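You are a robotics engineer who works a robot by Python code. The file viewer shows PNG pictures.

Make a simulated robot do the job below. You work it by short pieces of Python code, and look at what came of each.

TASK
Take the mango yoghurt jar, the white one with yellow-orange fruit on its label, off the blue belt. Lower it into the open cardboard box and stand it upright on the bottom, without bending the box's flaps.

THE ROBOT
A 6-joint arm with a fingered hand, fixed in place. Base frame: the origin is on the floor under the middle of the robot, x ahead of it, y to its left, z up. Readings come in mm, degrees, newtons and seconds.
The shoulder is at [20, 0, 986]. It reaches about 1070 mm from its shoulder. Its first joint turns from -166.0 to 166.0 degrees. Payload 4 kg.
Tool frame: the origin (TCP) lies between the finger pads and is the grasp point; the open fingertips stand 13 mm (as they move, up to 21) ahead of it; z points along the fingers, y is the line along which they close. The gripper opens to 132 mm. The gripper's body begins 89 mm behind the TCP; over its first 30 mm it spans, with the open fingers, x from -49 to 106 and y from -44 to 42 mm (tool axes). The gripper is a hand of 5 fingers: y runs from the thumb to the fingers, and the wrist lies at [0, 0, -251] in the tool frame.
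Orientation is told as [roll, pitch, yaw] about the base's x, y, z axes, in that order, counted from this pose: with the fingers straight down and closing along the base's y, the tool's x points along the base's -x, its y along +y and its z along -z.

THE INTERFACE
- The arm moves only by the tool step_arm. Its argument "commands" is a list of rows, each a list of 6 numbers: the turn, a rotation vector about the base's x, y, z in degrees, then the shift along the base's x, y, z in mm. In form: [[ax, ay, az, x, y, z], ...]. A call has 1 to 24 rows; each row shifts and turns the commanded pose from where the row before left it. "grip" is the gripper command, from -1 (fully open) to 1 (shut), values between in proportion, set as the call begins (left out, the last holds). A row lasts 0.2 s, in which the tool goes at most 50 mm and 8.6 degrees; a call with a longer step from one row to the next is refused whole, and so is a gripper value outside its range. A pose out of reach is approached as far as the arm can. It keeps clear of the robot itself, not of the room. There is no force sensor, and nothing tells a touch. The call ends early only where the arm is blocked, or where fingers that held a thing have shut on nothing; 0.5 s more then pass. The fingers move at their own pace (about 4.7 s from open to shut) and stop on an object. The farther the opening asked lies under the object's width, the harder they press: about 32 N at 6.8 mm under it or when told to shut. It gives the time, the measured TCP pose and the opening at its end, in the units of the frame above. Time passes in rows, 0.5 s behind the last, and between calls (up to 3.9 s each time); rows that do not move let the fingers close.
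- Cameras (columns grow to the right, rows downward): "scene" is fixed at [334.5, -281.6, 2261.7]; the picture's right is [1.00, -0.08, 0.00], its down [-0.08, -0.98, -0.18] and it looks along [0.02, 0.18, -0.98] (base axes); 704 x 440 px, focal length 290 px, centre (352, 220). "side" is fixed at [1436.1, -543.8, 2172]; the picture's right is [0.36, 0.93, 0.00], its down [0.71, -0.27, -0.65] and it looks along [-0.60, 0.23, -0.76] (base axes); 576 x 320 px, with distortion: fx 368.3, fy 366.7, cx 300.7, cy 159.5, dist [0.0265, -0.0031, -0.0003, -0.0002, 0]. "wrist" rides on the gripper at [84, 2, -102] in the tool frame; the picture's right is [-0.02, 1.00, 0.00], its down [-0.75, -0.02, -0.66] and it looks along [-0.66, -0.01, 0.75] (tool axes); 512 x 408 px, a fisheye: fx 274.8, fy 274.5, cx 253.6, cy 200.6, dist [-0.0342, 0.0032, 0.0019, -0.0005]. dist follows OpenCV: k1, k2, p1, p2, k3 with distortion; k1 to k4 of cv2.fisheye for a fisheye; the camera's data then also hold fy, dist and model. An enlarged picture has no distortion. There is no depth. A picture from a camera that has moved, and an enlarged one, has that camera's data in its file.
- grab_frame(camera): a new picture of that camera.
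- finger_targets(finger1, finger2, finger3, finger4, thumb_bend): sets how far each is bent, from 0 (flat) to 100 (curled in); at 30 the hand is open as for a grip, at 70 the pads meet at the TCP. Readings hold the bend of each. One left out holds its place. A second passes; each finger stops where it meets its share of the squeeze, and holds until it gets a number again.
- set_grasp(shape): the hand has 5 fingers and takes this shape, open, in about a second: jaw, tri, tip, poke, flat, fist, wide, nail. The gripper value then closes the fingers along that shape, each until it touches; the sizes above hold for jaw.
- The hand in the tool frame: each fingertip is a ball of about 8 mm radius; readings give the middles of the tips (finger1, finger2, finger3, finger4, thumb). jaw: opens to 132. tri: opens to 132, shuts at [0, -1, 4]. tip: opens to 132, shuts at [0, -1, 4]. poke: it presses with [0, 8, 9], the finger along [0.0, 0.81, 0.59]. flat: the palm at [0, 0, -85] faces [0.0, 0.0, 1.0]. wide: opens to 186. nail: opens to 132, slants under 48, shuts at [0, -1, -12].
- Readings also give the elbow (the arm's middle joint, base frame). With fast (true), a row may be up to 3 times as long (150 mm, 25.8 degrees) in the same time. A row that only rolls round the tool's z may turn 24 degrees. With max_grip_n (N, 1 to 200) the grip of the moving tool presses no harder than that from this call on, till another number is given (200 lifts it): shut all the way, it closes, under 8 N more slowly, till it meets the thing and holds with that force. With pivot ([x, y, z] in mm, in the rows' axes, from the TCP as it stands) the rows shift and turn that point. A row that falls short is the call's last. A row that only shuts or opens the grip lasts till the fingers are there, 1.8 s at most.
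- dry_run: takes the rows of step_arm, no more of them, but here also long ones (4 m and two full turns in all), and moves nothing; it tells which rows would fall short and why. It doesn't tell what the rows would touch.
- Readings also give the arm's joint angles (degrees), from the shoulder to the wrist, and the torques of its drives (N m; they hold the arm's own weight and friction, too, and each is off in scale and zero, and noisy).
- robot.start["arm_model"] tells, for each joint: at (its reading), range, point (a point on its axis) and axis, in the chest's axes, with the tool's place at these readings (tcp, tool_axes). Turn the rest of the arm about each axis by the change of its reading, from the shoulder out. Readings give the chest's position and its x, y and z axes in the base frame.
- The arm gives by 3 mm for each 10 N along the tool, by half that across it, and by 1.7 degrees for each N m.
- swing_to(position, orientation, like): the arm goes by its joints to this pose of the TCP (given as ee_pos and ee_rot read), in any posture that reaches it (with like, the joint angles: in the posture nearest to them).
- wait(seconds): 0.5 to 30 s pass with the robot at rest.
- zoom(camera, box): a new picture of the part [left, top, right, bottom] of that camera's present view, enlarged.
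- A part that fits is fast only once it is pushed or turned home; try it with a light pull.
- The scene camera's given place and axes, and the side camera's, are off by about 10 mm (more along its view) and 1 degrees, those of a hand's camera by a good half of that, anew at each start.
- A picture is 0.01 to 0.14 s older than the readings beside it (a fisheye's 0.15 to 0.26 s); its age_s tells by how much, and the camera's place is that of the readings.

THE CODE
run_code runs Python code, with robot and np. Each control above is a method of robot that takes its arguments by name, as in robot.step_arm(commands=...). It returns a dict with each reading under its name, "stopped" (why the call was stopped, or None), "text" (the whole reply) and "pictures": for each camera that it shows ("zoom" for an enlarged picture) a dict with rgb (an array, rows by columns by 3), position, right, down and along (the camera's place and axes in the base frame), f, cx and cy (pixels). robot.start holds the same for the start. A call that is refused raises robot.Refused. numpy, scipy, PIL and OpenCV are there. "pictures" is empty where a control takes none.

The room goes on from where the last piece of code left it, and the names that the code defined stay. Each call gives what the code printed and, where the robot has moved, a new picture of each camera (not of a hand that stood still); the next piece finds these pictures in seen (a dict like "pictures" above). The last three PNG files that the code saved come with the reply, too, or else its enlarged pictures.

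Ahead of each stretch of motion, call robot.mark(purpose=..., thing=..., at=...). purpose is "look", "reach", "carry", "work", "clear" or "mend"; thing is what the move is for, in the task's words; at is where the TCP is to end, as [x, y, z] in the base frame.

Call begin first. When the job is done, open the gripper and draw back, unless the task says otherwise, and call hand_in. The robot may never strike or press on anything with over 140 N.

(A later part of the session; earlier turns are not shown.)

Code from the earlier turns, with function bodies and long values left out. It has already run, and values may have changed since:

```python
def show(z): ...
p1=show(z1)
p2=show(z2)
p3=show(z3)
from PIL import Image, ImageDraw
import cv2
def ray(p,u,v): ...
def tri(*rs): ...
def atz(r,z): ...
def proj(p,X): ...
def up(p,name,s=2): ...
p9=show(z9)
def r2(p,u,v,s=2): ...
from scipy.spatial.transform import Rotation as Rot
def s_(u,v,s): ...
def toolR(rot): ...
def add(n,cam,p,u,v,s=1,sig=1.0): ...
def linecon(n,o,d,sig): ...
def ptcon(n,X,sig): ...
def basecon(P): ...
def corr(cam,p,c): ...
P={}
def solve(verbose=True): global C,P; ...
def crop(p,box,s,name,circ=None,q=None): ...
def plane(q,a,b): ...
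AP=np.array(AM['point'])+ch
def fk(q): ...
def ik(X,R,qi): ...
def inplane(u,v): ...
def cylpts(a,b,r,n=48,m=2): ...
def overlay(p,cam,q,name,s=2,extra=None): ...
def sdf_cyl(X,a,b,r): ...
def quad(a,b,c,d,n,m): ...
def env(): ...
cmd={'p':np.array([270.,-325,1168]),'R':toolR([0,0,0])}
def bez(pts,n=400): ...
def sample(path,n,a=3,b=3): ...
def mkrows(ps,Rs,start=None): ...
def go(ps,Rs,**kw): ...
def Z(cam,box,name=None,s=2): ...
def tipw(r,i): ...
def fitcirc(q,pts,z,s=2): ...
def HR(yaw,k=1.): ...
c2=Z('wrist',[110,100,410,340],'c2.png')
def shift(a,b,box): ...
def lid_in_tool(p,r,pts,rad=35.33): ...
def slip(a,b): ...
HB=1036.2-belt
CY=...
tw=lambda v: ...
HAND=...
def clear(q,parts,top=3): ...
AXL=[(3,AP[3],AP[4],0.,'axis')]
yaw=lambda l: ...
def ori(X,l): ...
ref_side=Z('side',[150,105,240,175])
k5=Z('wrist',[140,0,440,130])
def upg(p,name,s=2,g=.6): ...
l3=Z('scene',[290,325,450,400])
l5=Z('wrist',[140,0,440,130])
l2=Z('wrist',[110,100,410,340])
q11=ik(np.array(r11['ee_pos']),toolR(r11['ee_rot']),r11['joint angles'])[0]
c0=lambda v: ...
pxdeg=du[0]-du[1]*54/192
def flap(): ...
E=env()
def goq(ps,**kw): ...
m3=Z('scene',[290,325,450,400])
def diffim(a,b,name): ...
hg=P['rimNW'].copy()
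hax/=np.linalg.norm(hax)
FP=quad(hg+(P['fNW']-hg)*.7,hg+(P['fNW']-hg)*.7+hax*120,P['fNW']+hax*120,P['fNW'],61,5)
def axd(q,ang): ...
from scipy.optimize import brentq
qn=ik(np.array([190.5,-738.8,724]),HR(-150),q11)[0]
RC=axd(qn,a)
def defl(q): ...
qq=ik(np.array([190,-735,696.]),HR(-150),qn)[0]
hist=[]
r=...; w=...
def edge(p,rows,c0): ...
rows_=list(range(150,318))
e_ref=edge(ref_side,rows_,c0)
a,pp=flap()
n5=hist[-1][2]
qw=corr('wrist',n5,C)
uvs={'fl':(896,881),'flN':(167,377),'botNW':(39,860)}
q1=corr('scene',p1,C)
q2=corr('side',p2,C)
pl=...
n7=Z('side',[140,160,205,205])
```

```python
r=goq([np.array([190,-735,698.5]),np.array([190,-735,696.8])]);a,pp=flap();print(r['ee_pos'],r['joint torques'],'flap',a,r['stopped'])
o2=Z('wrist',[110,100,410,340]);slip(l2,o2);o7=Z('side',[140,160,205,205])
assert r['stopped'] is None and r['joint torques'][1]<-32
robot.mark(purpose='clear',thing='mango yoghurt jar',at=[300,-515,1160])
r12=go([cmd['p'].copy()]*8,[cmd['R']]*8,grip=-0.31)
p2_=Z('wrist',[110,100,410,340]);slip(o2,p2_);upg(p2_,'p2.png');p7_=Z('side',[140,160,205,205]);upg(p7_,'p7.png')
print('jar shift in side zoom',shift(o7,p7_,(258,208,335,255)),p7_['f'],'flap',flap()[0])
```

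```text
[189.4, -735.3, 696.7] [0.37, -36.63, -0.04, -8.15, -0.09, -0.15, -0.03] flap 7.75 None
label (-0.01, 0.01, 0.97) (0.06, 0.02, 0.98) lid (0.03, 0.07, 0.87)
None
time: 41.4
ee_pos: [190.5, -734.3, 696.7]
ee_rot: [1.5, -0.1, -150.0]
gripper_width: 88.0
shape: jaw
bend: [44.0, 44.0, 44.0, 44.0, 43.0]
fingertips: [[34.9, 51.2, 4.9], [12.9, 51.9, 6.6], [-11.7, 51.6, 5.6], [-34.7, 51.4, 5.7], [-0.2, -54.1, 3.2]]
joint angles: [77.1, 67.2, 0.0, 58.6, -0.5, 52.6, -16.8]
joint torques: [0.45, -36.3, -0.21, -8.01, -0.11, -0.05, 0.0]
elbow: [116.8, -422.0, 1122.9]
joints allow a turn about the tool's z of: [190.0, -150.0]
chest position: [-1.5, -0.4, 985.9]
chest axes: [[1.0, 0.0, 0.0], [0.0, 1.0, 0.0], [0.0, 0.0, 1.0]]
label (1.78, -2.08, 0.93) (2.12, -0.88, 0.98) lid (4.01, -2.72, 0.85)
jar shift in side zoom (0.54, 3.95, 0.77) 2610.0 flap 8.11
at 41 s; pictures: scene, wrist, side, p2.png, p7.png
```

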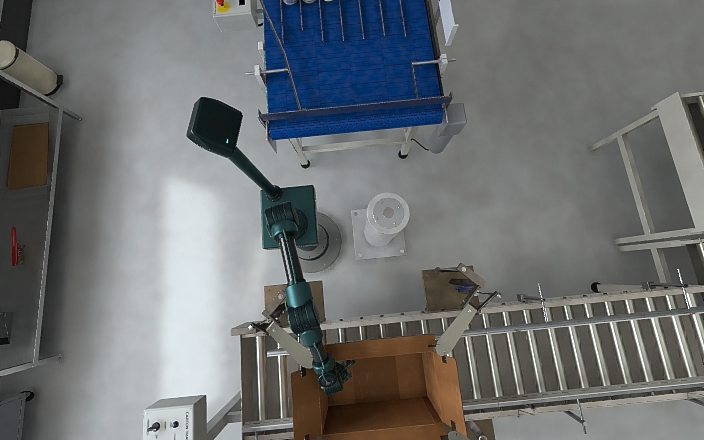

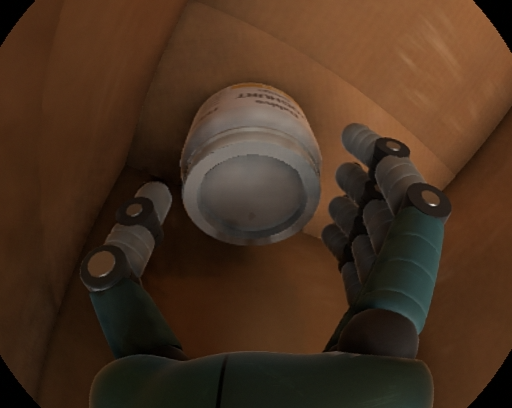

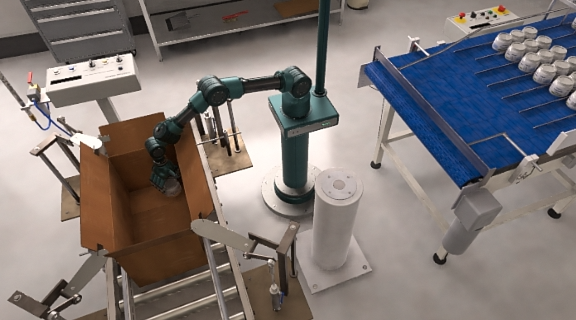

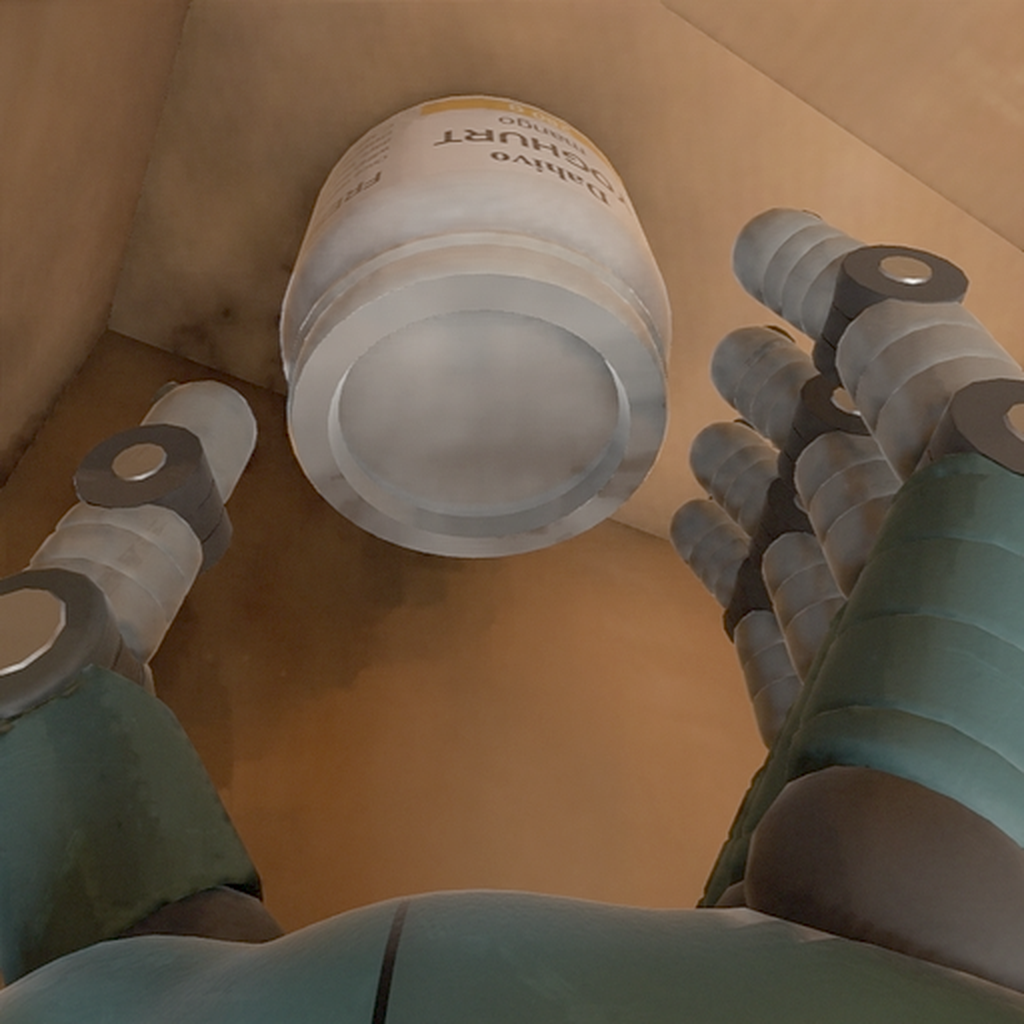

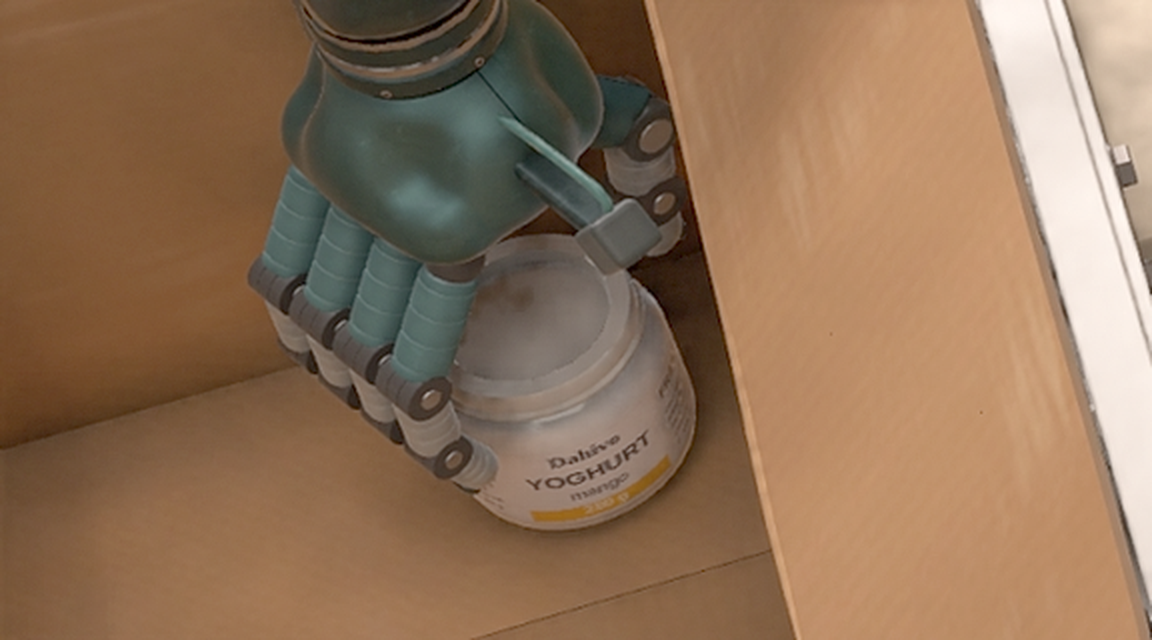

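```python
psC,sC=sample(bez([cmd['p'],[189,-736,790],[198,-748,880],[208,-738,960]]),13,5,2)
psD,sD=sample(bez([psC[-1],[216,-720,1060],[250,-640,1135]]),8,2,3)
def ori2(X,k):
    k=min(1,k*1.7);rr=np.array([X[0]-20,X[1],0]);rr/=np.linalg.norm(rr)
    return Rot.from_rotvec(np.cross([0,0,-1],rr)*np.radians(7*k)).as_matrix()@HR(-150,1-k)
RCs=[HR(-150)]*len(psC);RD=[ori2(X,k) for X,k in zip(psD,sD)]
q=np.array(r12['joint angles']);mn=[]
for X,R in zip(np.vstack([psC,psD]),RCs+RD):
    q,e=ik(X,R,q);mn.append(clear(q,HAND[:-1],1)[0][0]);assert e<1 and defl(q)<8.3
print(mn);assert min(mn)>7
d=robot.dry_run(commands=mkrows(np.vstack([psC,psD]),RCs+RD));print(d['text']);assert 'every row is in reach' in d['text']
robot.mark(purpose='clear',thing='mango yoghurt jar',at=[250,-640,1135])
r13=go(psC,RCs);assert r13['stopped'] is None
r14=go(psD,RD,grip=-1)
a,pp=flap();print('flap',a)
s9=Z('scene',[285,325,470,440],'s9.png');diffim(p9,s9,'sd.png');s7=Z('side',[70,100,240,290]);s8=Z('side',[120,115,230,215]);upg(s8,'s8.png',2,.8)
```

```text
[8.5, 8.5, 8.5, 8.7, 9.5, 12.9, 14.5, 16.1, 29.8, 44.3, 54.1, 62.4, 67.8, 73.7, 79.5, 85.0, 95.4, 113.8, 130.6, 142.7, 148.9]
every row is in reach
fingertips at the last pose, as now bent (base frame): [[306.0, -668.0, 1136.0], [286.0, -680.0, 1135.0], [265.0, -691.0, 1137.0], [245.0, -703.0, 1136.0], [223.0, -595.0, 1126.0]]
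None
time: 44.5
ee_pos: [205.8, -739.7, 960.5]
ee_rot: [1.6, -0.2, -150.0]
gripper_width: 87.9
shape: jaw
bend: [44.0, 44.0, 44.0, 44.0, 43.0]
fingertips: [[34.9, 51.2, 4.9], [12.9, 51.9, 6.6], [-11.7, 51.6, 5.6], [-34.7, 51.4, 5.7], [-0.2, -54.1, 3.2]]
joint angles: [76.2, 55.2, 0.0, 41.3, -2.0, 81.9, -14.2]
joint torques: [0.7, -35.18, -0.27, -9.29, -0.12, -0.06, 0.05]
elbow: [116.7, -385.6, 1210.5]
joints allow a turn about the tool's z of: [180.0, -160.0]
chest position: [-1.5, -0.4, 985.9]
chest axes: [[1.0, 0.0, 0.0], [0.0, 1.0, 0.0], [0.0, 0.0, 1.0]]
None
time: 46.6
ee_pos: [250.3, -638.8, 1135.5]
ee_rot: [6.9, -1.4, -150.1]
gripper_width: 132.1
shape: jaw
bend: [30.0, 30.0, 30.0, 30.0, 27.0]
fingertips: [[35.4, 73.8, 4.8], [11.7, 74.8, 5.1], [-11.4, 74.2, 6.2], [-34.9, 74.6, 5.6], [-0.2, -76.2, 3.7]]
joint angles: [69.9, 34.7, 0.0, 53.8, 2.3, 84.5, -12.2]
joint torques: [0.69, -27.79, -0.15, -9.61, -0.15, -0.13, 0.05]
elbow: [120.5, -275.5, 1338.5]
joints allow a turn about the tool's z of: [190.0, -170.0]
chest position: [-1.5, -0.4, 985.9]
chest axes: [[1.0, 0.0, 0.0], [0.0, 1.0, 0.0], [0.0, 0.0, 1.0]]
flap 8.17
at 47 s; pictures: scene, wrist, side, s9.png, sd.png, s8.png
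```

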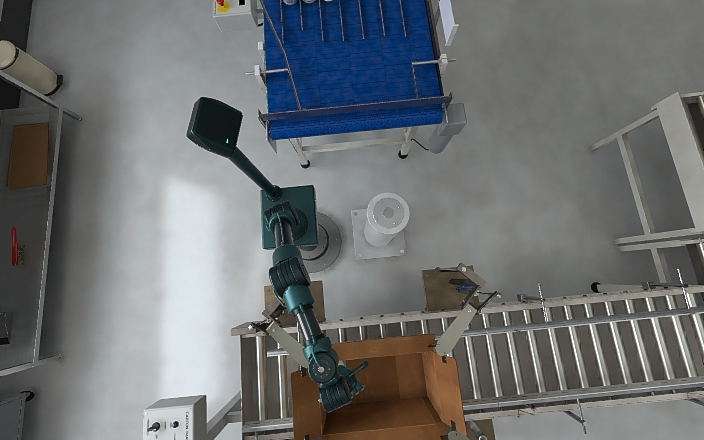

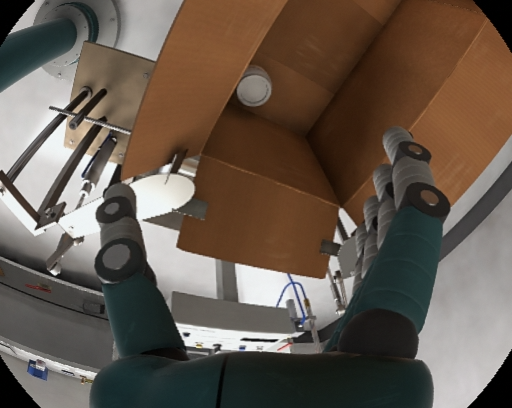

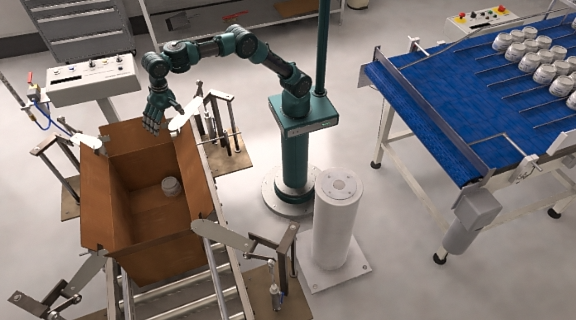

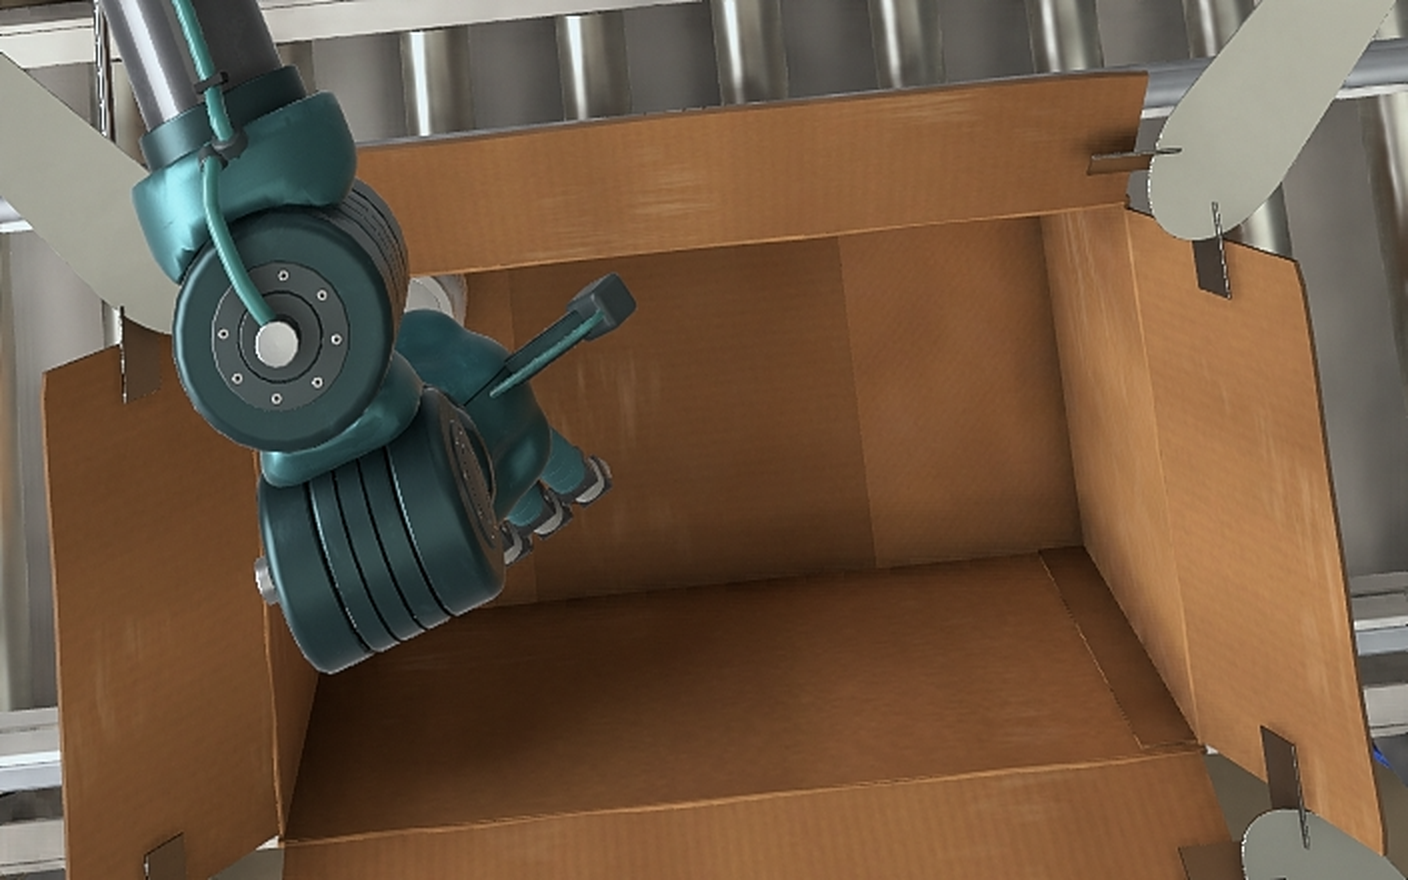

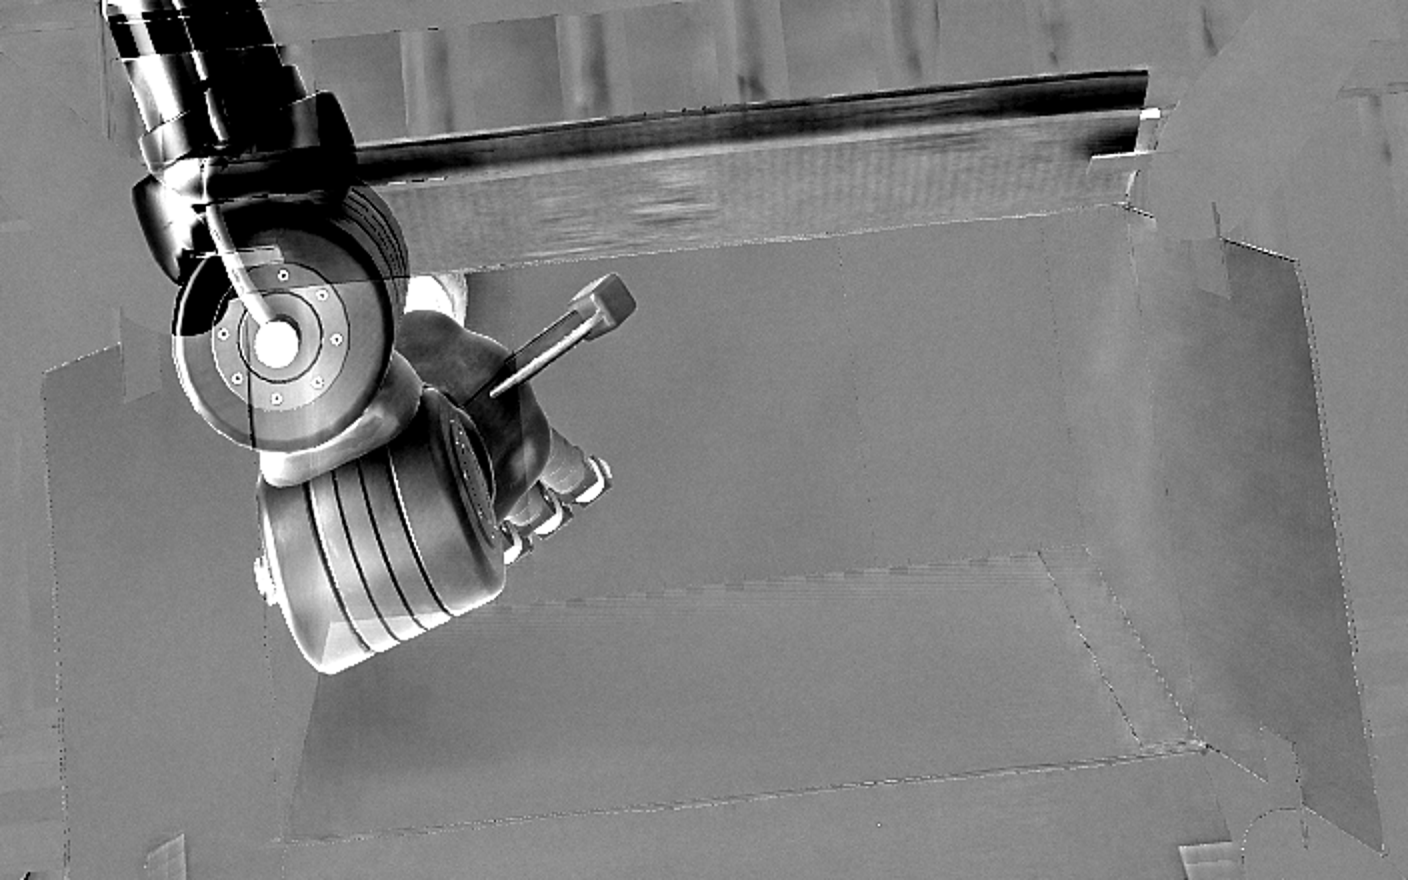

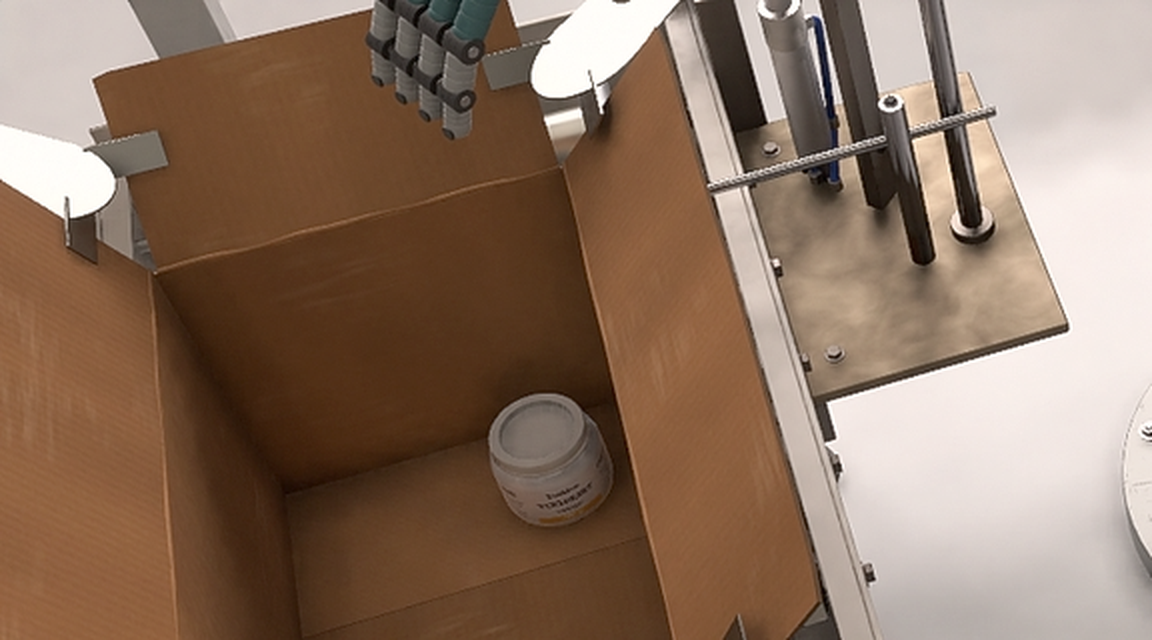

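```python
hg=P['rimNW'].copy()
def tipat(a): return hg+Rot.from_rotvec(-hax*np.radians(a)).apply(P['fNW']+hax*100-hg)
off=cmd['R']@np.array([0,-76,3.]);print('thumb now',cmd['p']+off,'edge now',tipat(8.2),'edge at start',tipat(0))
def tcp_for(a): return tipat(a)+[0,13,-12]-off
A0=tcp_for(8.2)+[0,10,-7]
ps1,_=sample(bez([cmd['p'],[A0[0],A0[1]+3,1095],A0]),8,2,3)
ps2=[tcp_for(9.5),tcp_for(8),tcp_for(6),tcp_for(4.3),tcp_for(3.2)]
ps=list(ps1)+ps2;q=np.array(r14['joint angles'])
for X in ps:
    q,e=ik(X,cmd['R'],q);print((X+off).round(1),q.round(0),round(e,1),clear(q,HAND[:-1],1))
d=robot.dry_run(commands=mkrows(ps,[cmd['R']]*len(ps)));print(d['text']);assert 'every row is in reach' in d['text']
robot.mark(purpose='mend',thing="the box's near flap",at=[float(v) for v in tcp_for(.7).round(0)])
r15=go(ps,[cmd['R']]*len(ps))
rows_=list(range(235,318));e_ref=edge(ref_side,rows_,c0)
a,pp=flap();print('flap',a);up(pp,'t1.png')
```

```text
thumb now [ 212.31218782 -575.05076584 1122.90761417] edge now [ 222.34256941 -559.61192639 1004.91976861] edge at start [ 222.32000503 -576.62721712 1017.19604069]
[ 213.8 -569.  1116.5] [ 70.  34.   0.  57.   0.  82. -10.] 0.0 [(142.7, 'thumb', 'flapN')]
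[ 216.3 -558.8 1102.2] [ 69.  32.   0.  62.   1.  79. -10.] 0.0 [(128.9, 'thumb', 'flapN')]
[ 219.1 -547.7 1078.1] [69. 31.  0. 68.  1. 74. -9.] 0.0 [(105.9, 'thumb', 'flapN')]
[ 220.8 -540.9 1052.4] [68. 30.  0. 73.  1. 69. -9.] 0.0 [(82.1, 'thumb', 'flapN')]
[ 221.9 -537.5 1025.9] [68. 30.  0. 77.  1. 65. -9.] 0.0 [(58.2, 'thumb', 'flapN')]
[ 222.2 -536.5 1005.9] [68. 31.  0. 80.  1. 62. -9.] 0.0 [(41.0, 'thumb', 'flapN')]
[ 222.3 -536.5  992.6] [68. 31.  0. 81.  1. 61. -9.] 0.0 [(30.6, 'thumb', 'flapN')]
[ 222.3 -536.6  985.9] [68. 32.  0. 82.  1. 60. -9.] 0.0 [(26.0, 'thumb', 'flapN')]
[ 222.3 -544.1  990.8] [68. 32.  0. 80.  0. 61. -9.] 0.0 [(24.3, 'thumb', 'flapN')]
[ 222.3 -547.   993.2] [68. 33.  0. 79.  0. 62. -9.] 0.0 [(24.7, 'thumb', 'flapN')]
[ 222.3 -551.   996.5] [69. 33.  0. 77.  0. 63. -9.] 0.0 [(25.8, 'thumb', 'flapN')]
[ 222.3 -554.5  999.1] [69. 33.  0. 76.  0. 63. -9.] 0.0 [(27.1, 'thumb', 'flapN')]
[ 222.3 -556.8 1000.7] [69. 34.  0. 76.  0. 64. -9.] 0.0 [(28.1, 'thumb', 'flapN')]
every row is in reach
fingertips at the last pose, as now bent (base frame): [[327.0, -669.0, 1016.0], [307.0, -681.0, 1017.0], [286.0, -693.0, 1016.0], [266.0, -704.0, 1018.0], [222.0, -557.0, 1001.0]]
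None
time: 49.8
ee_pos: [259.3, -620.7, 1011.9]
ee_rot: [6.8, -1.4, -150.0]
gripper_width: 130.2
shape: jaw
bend: [30.0, 30.0, 30.0, 30.0, 31.0]
fingertips: [[35.4, 73.8, 4.8], [11.7, 74.8, 5.1], [-11.4, 74.2, 6.2], [-34.9, 74.6, 5.6], [-0.4, -75.0, 3.2]]
joint angles: [68.8, 33.6, 0.0, 75.7, 0.8, 63.7, -9.5]
joint torques: [0.54, -27.65, -0.16, -9.76, -0.09, -0.22, -0.02]
elbow: [121.2, -266.5, 1342.9]
joints allow a turn about the tool's z of: [180.0, -160.0]
chest position: [-1.5, -0.4, 985.9]
chest axes: [[1.0, 0.0, 0.0], [0.0, 1.0, 0.0], [0.0, 0.0, 1.0]]
flap 3.01
at 50 s; pictures: scene, wrist, side, t1.png
```

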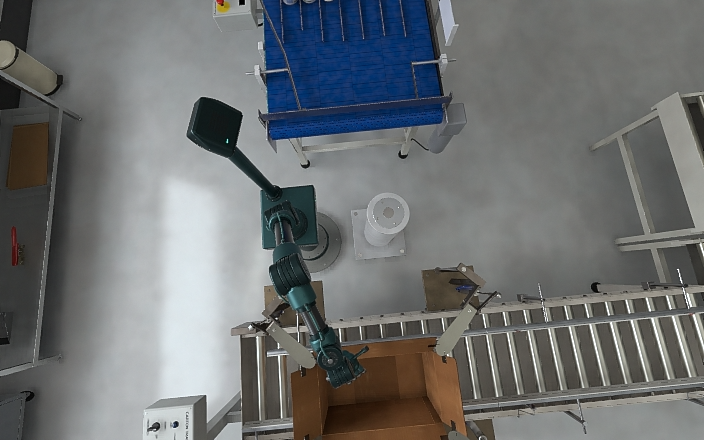

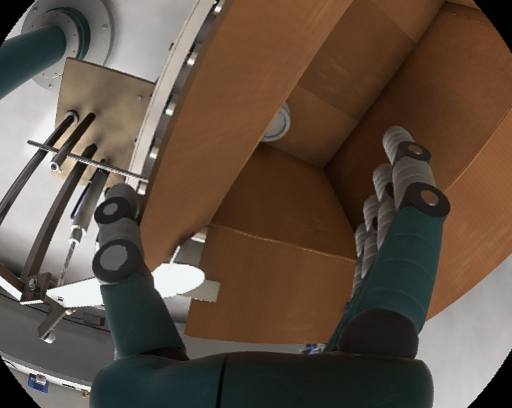

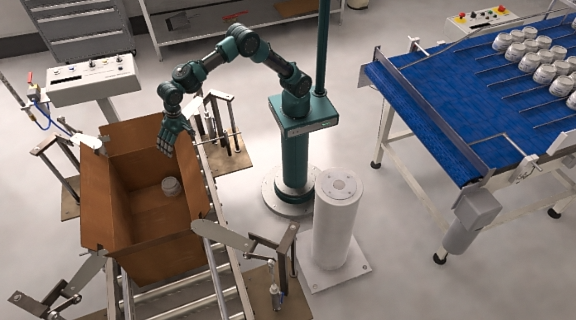

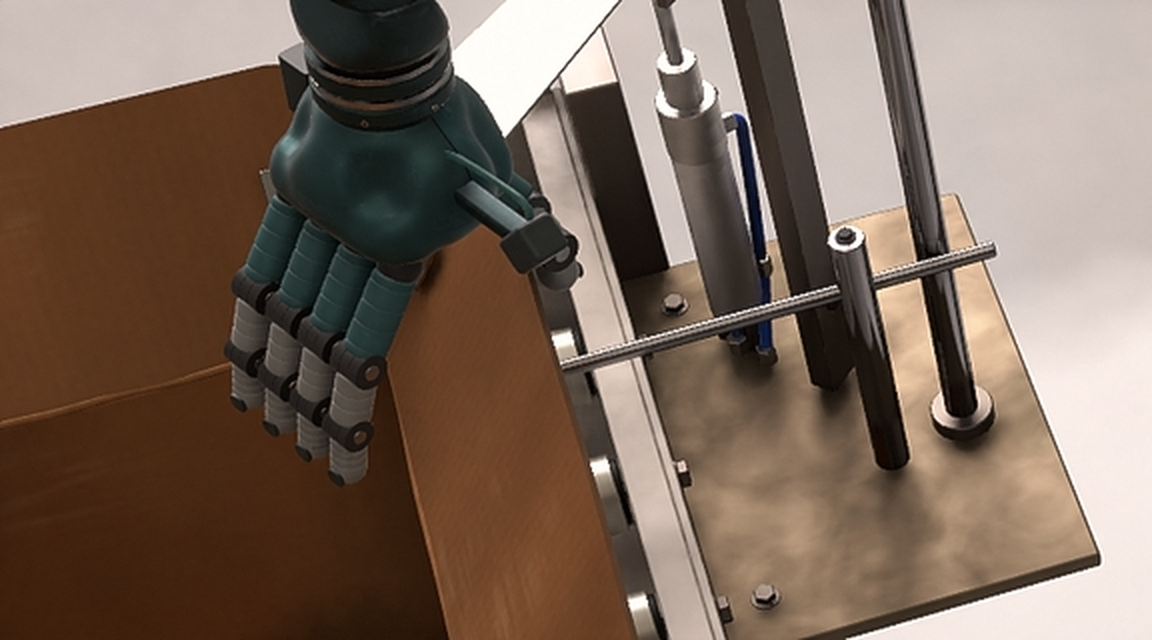

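```python
r=goq([tcp_for(1.8),tcp_for(0.7)]);a,pp=flap();print('flap',a,r['joint torques'])
p=cmd['p'].copy()
ps,_=sample(bez([p,p+[0,22,0],p+[0,22,60],p+[3,40,135]]),7,3,2)
d=robot.dry_run(commands=mkrows(ps,[cmd['R']]*len(ps)));assert 'every row is in reach' in d['text']
robot.mark(purpose='clear',thing='cardboard box',at=[float(v) for v in ps[-1].round(0)])
r16=go(ps,[cmd['R']]*len(ps))
a,pp=flap();print('flap',a)
u9=Z('scene',[285,325,470,440],'u9.png');u8=Z('side',[70,100,240,290],'u8.png');u7=Z('side',[140,160,205,205]);upg(u7,'u7.png')
print('jar shift',shift(p7_,u7,(262,214,335,258)))
u3=Z('side',[470,10,576,115]);print('other jars',shift(p3,u3,(250,50,540,285)))
```

```text
flap 1.2 [0.99, -27.28, -0.07, -9.28, 0.11, -0.47, 0.0]
None
time: 52.6
ee_pos: [261.4, -587.0, 1152.6]
ee_rot: [6.9, -1.4, -150.1]
gripper_width: 131.9
shape: jaw
bend: [30.0, 30.0, 30.0, 30.0, 27.0]
fingertips: [[35.4, 73.8, 4.8], [11.7, 74.8, 5.1], [-11.4, 74.2, 6.2], [-34.9, 74.6, 5.6], [-0.2, -75.7, 2.6]]
joint angles: [66.8, 27.6, 0.0, 63.6, 4.1, 81.7, -10.9]
joint torques: [0.13, -25.05, -0.27, -9.25, 0.07, -0.12, -0.05]
elbow: [117.4, -227.4, 1367.4]
joints allow a turn about the tool's z of: [180.0, -160.0]
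chest position: [-1.5, -0.4, 985.9]
chest axes: [[1.0, 0.0, 0.0], [0.0, 1.0, 0.0], [0.0, 0.0, 1.0]]
flap 1.06
jar shift (-0.02, -0.01, 0.98)
other jars (0.0, 0.0, 1.0)
at 53 s; pictures: scene, wrist, side, u9.png, u8.png, u7.png
```

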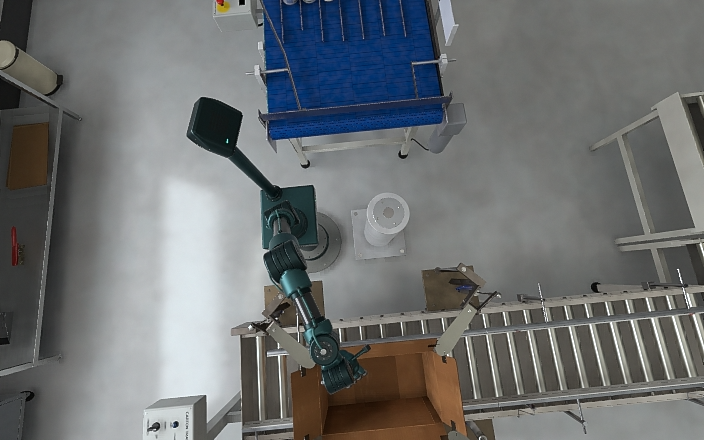

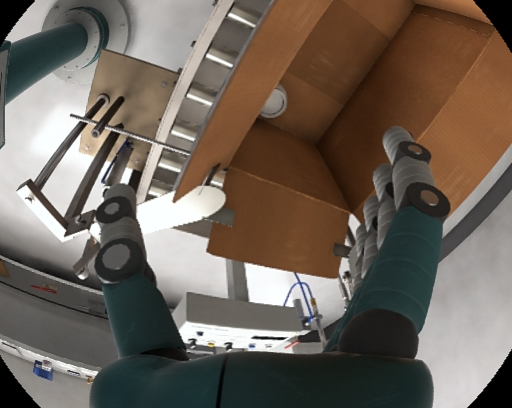

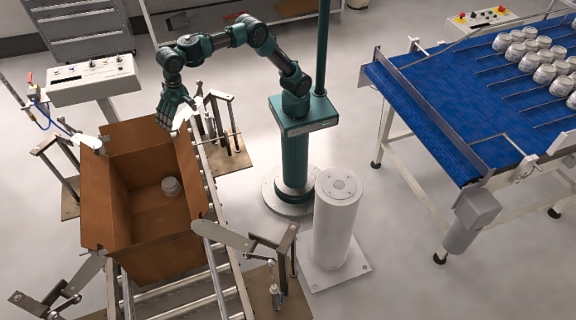

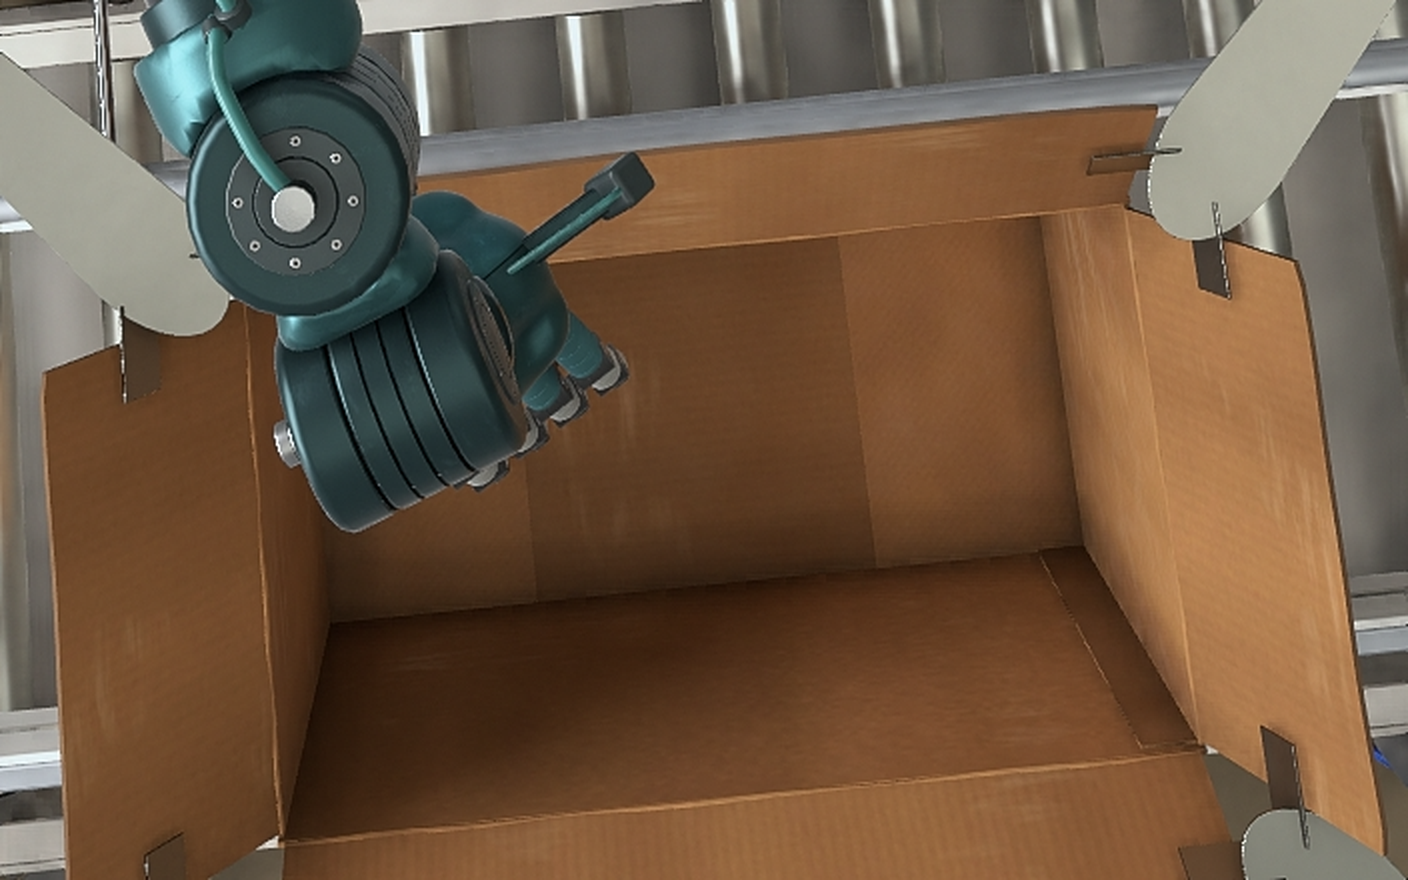

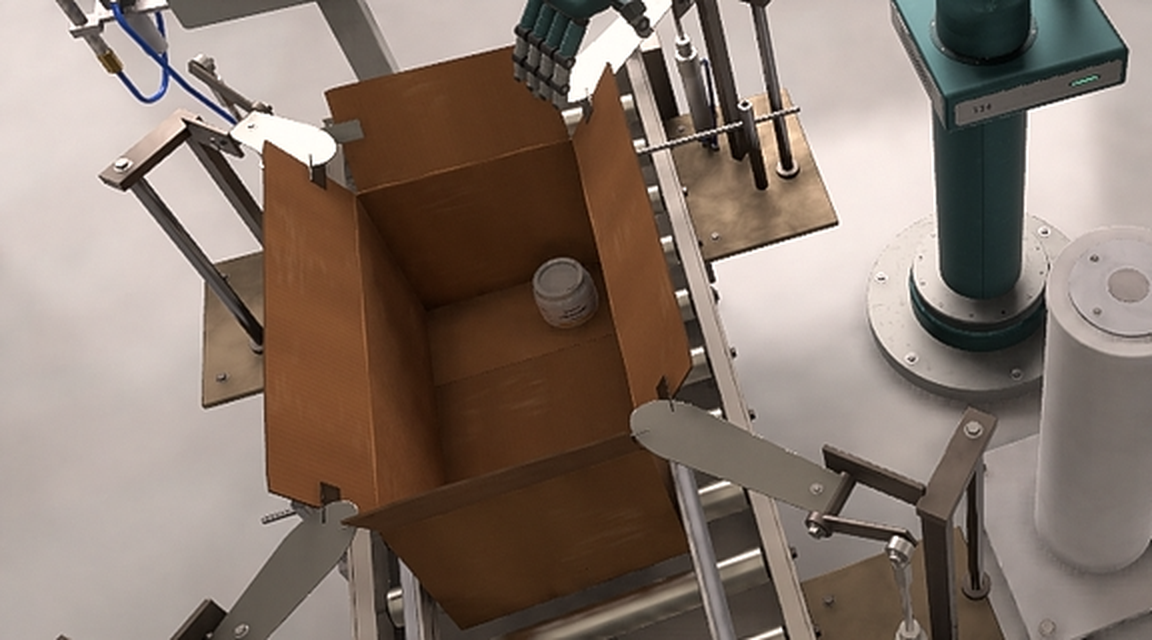

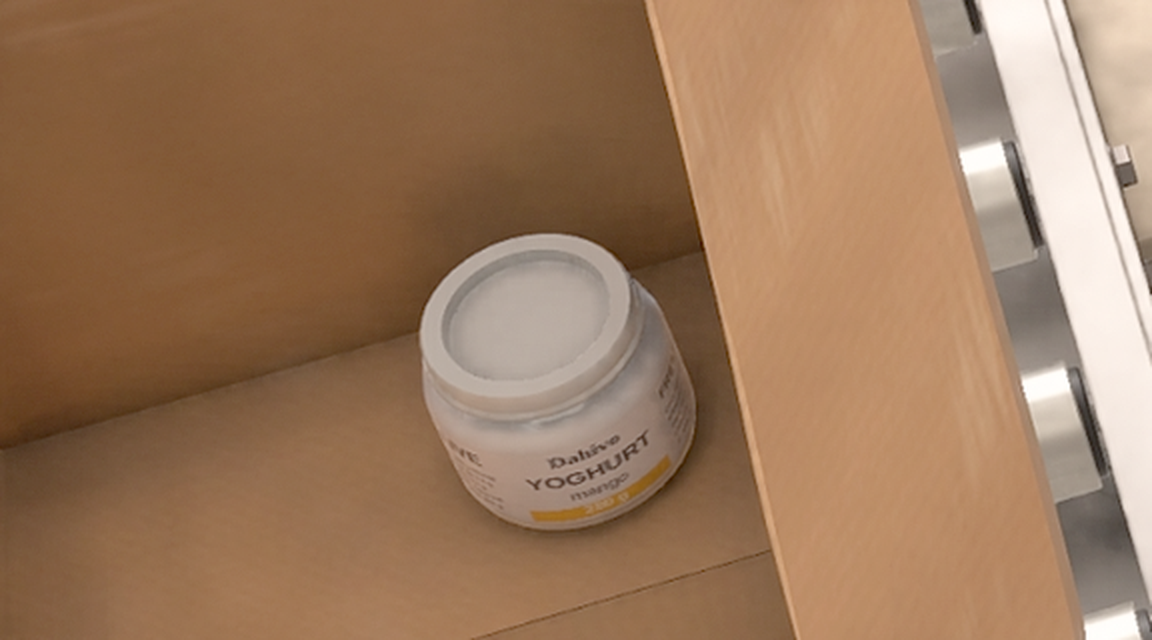

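Request:
hand_in()

```text
Handed in.
```

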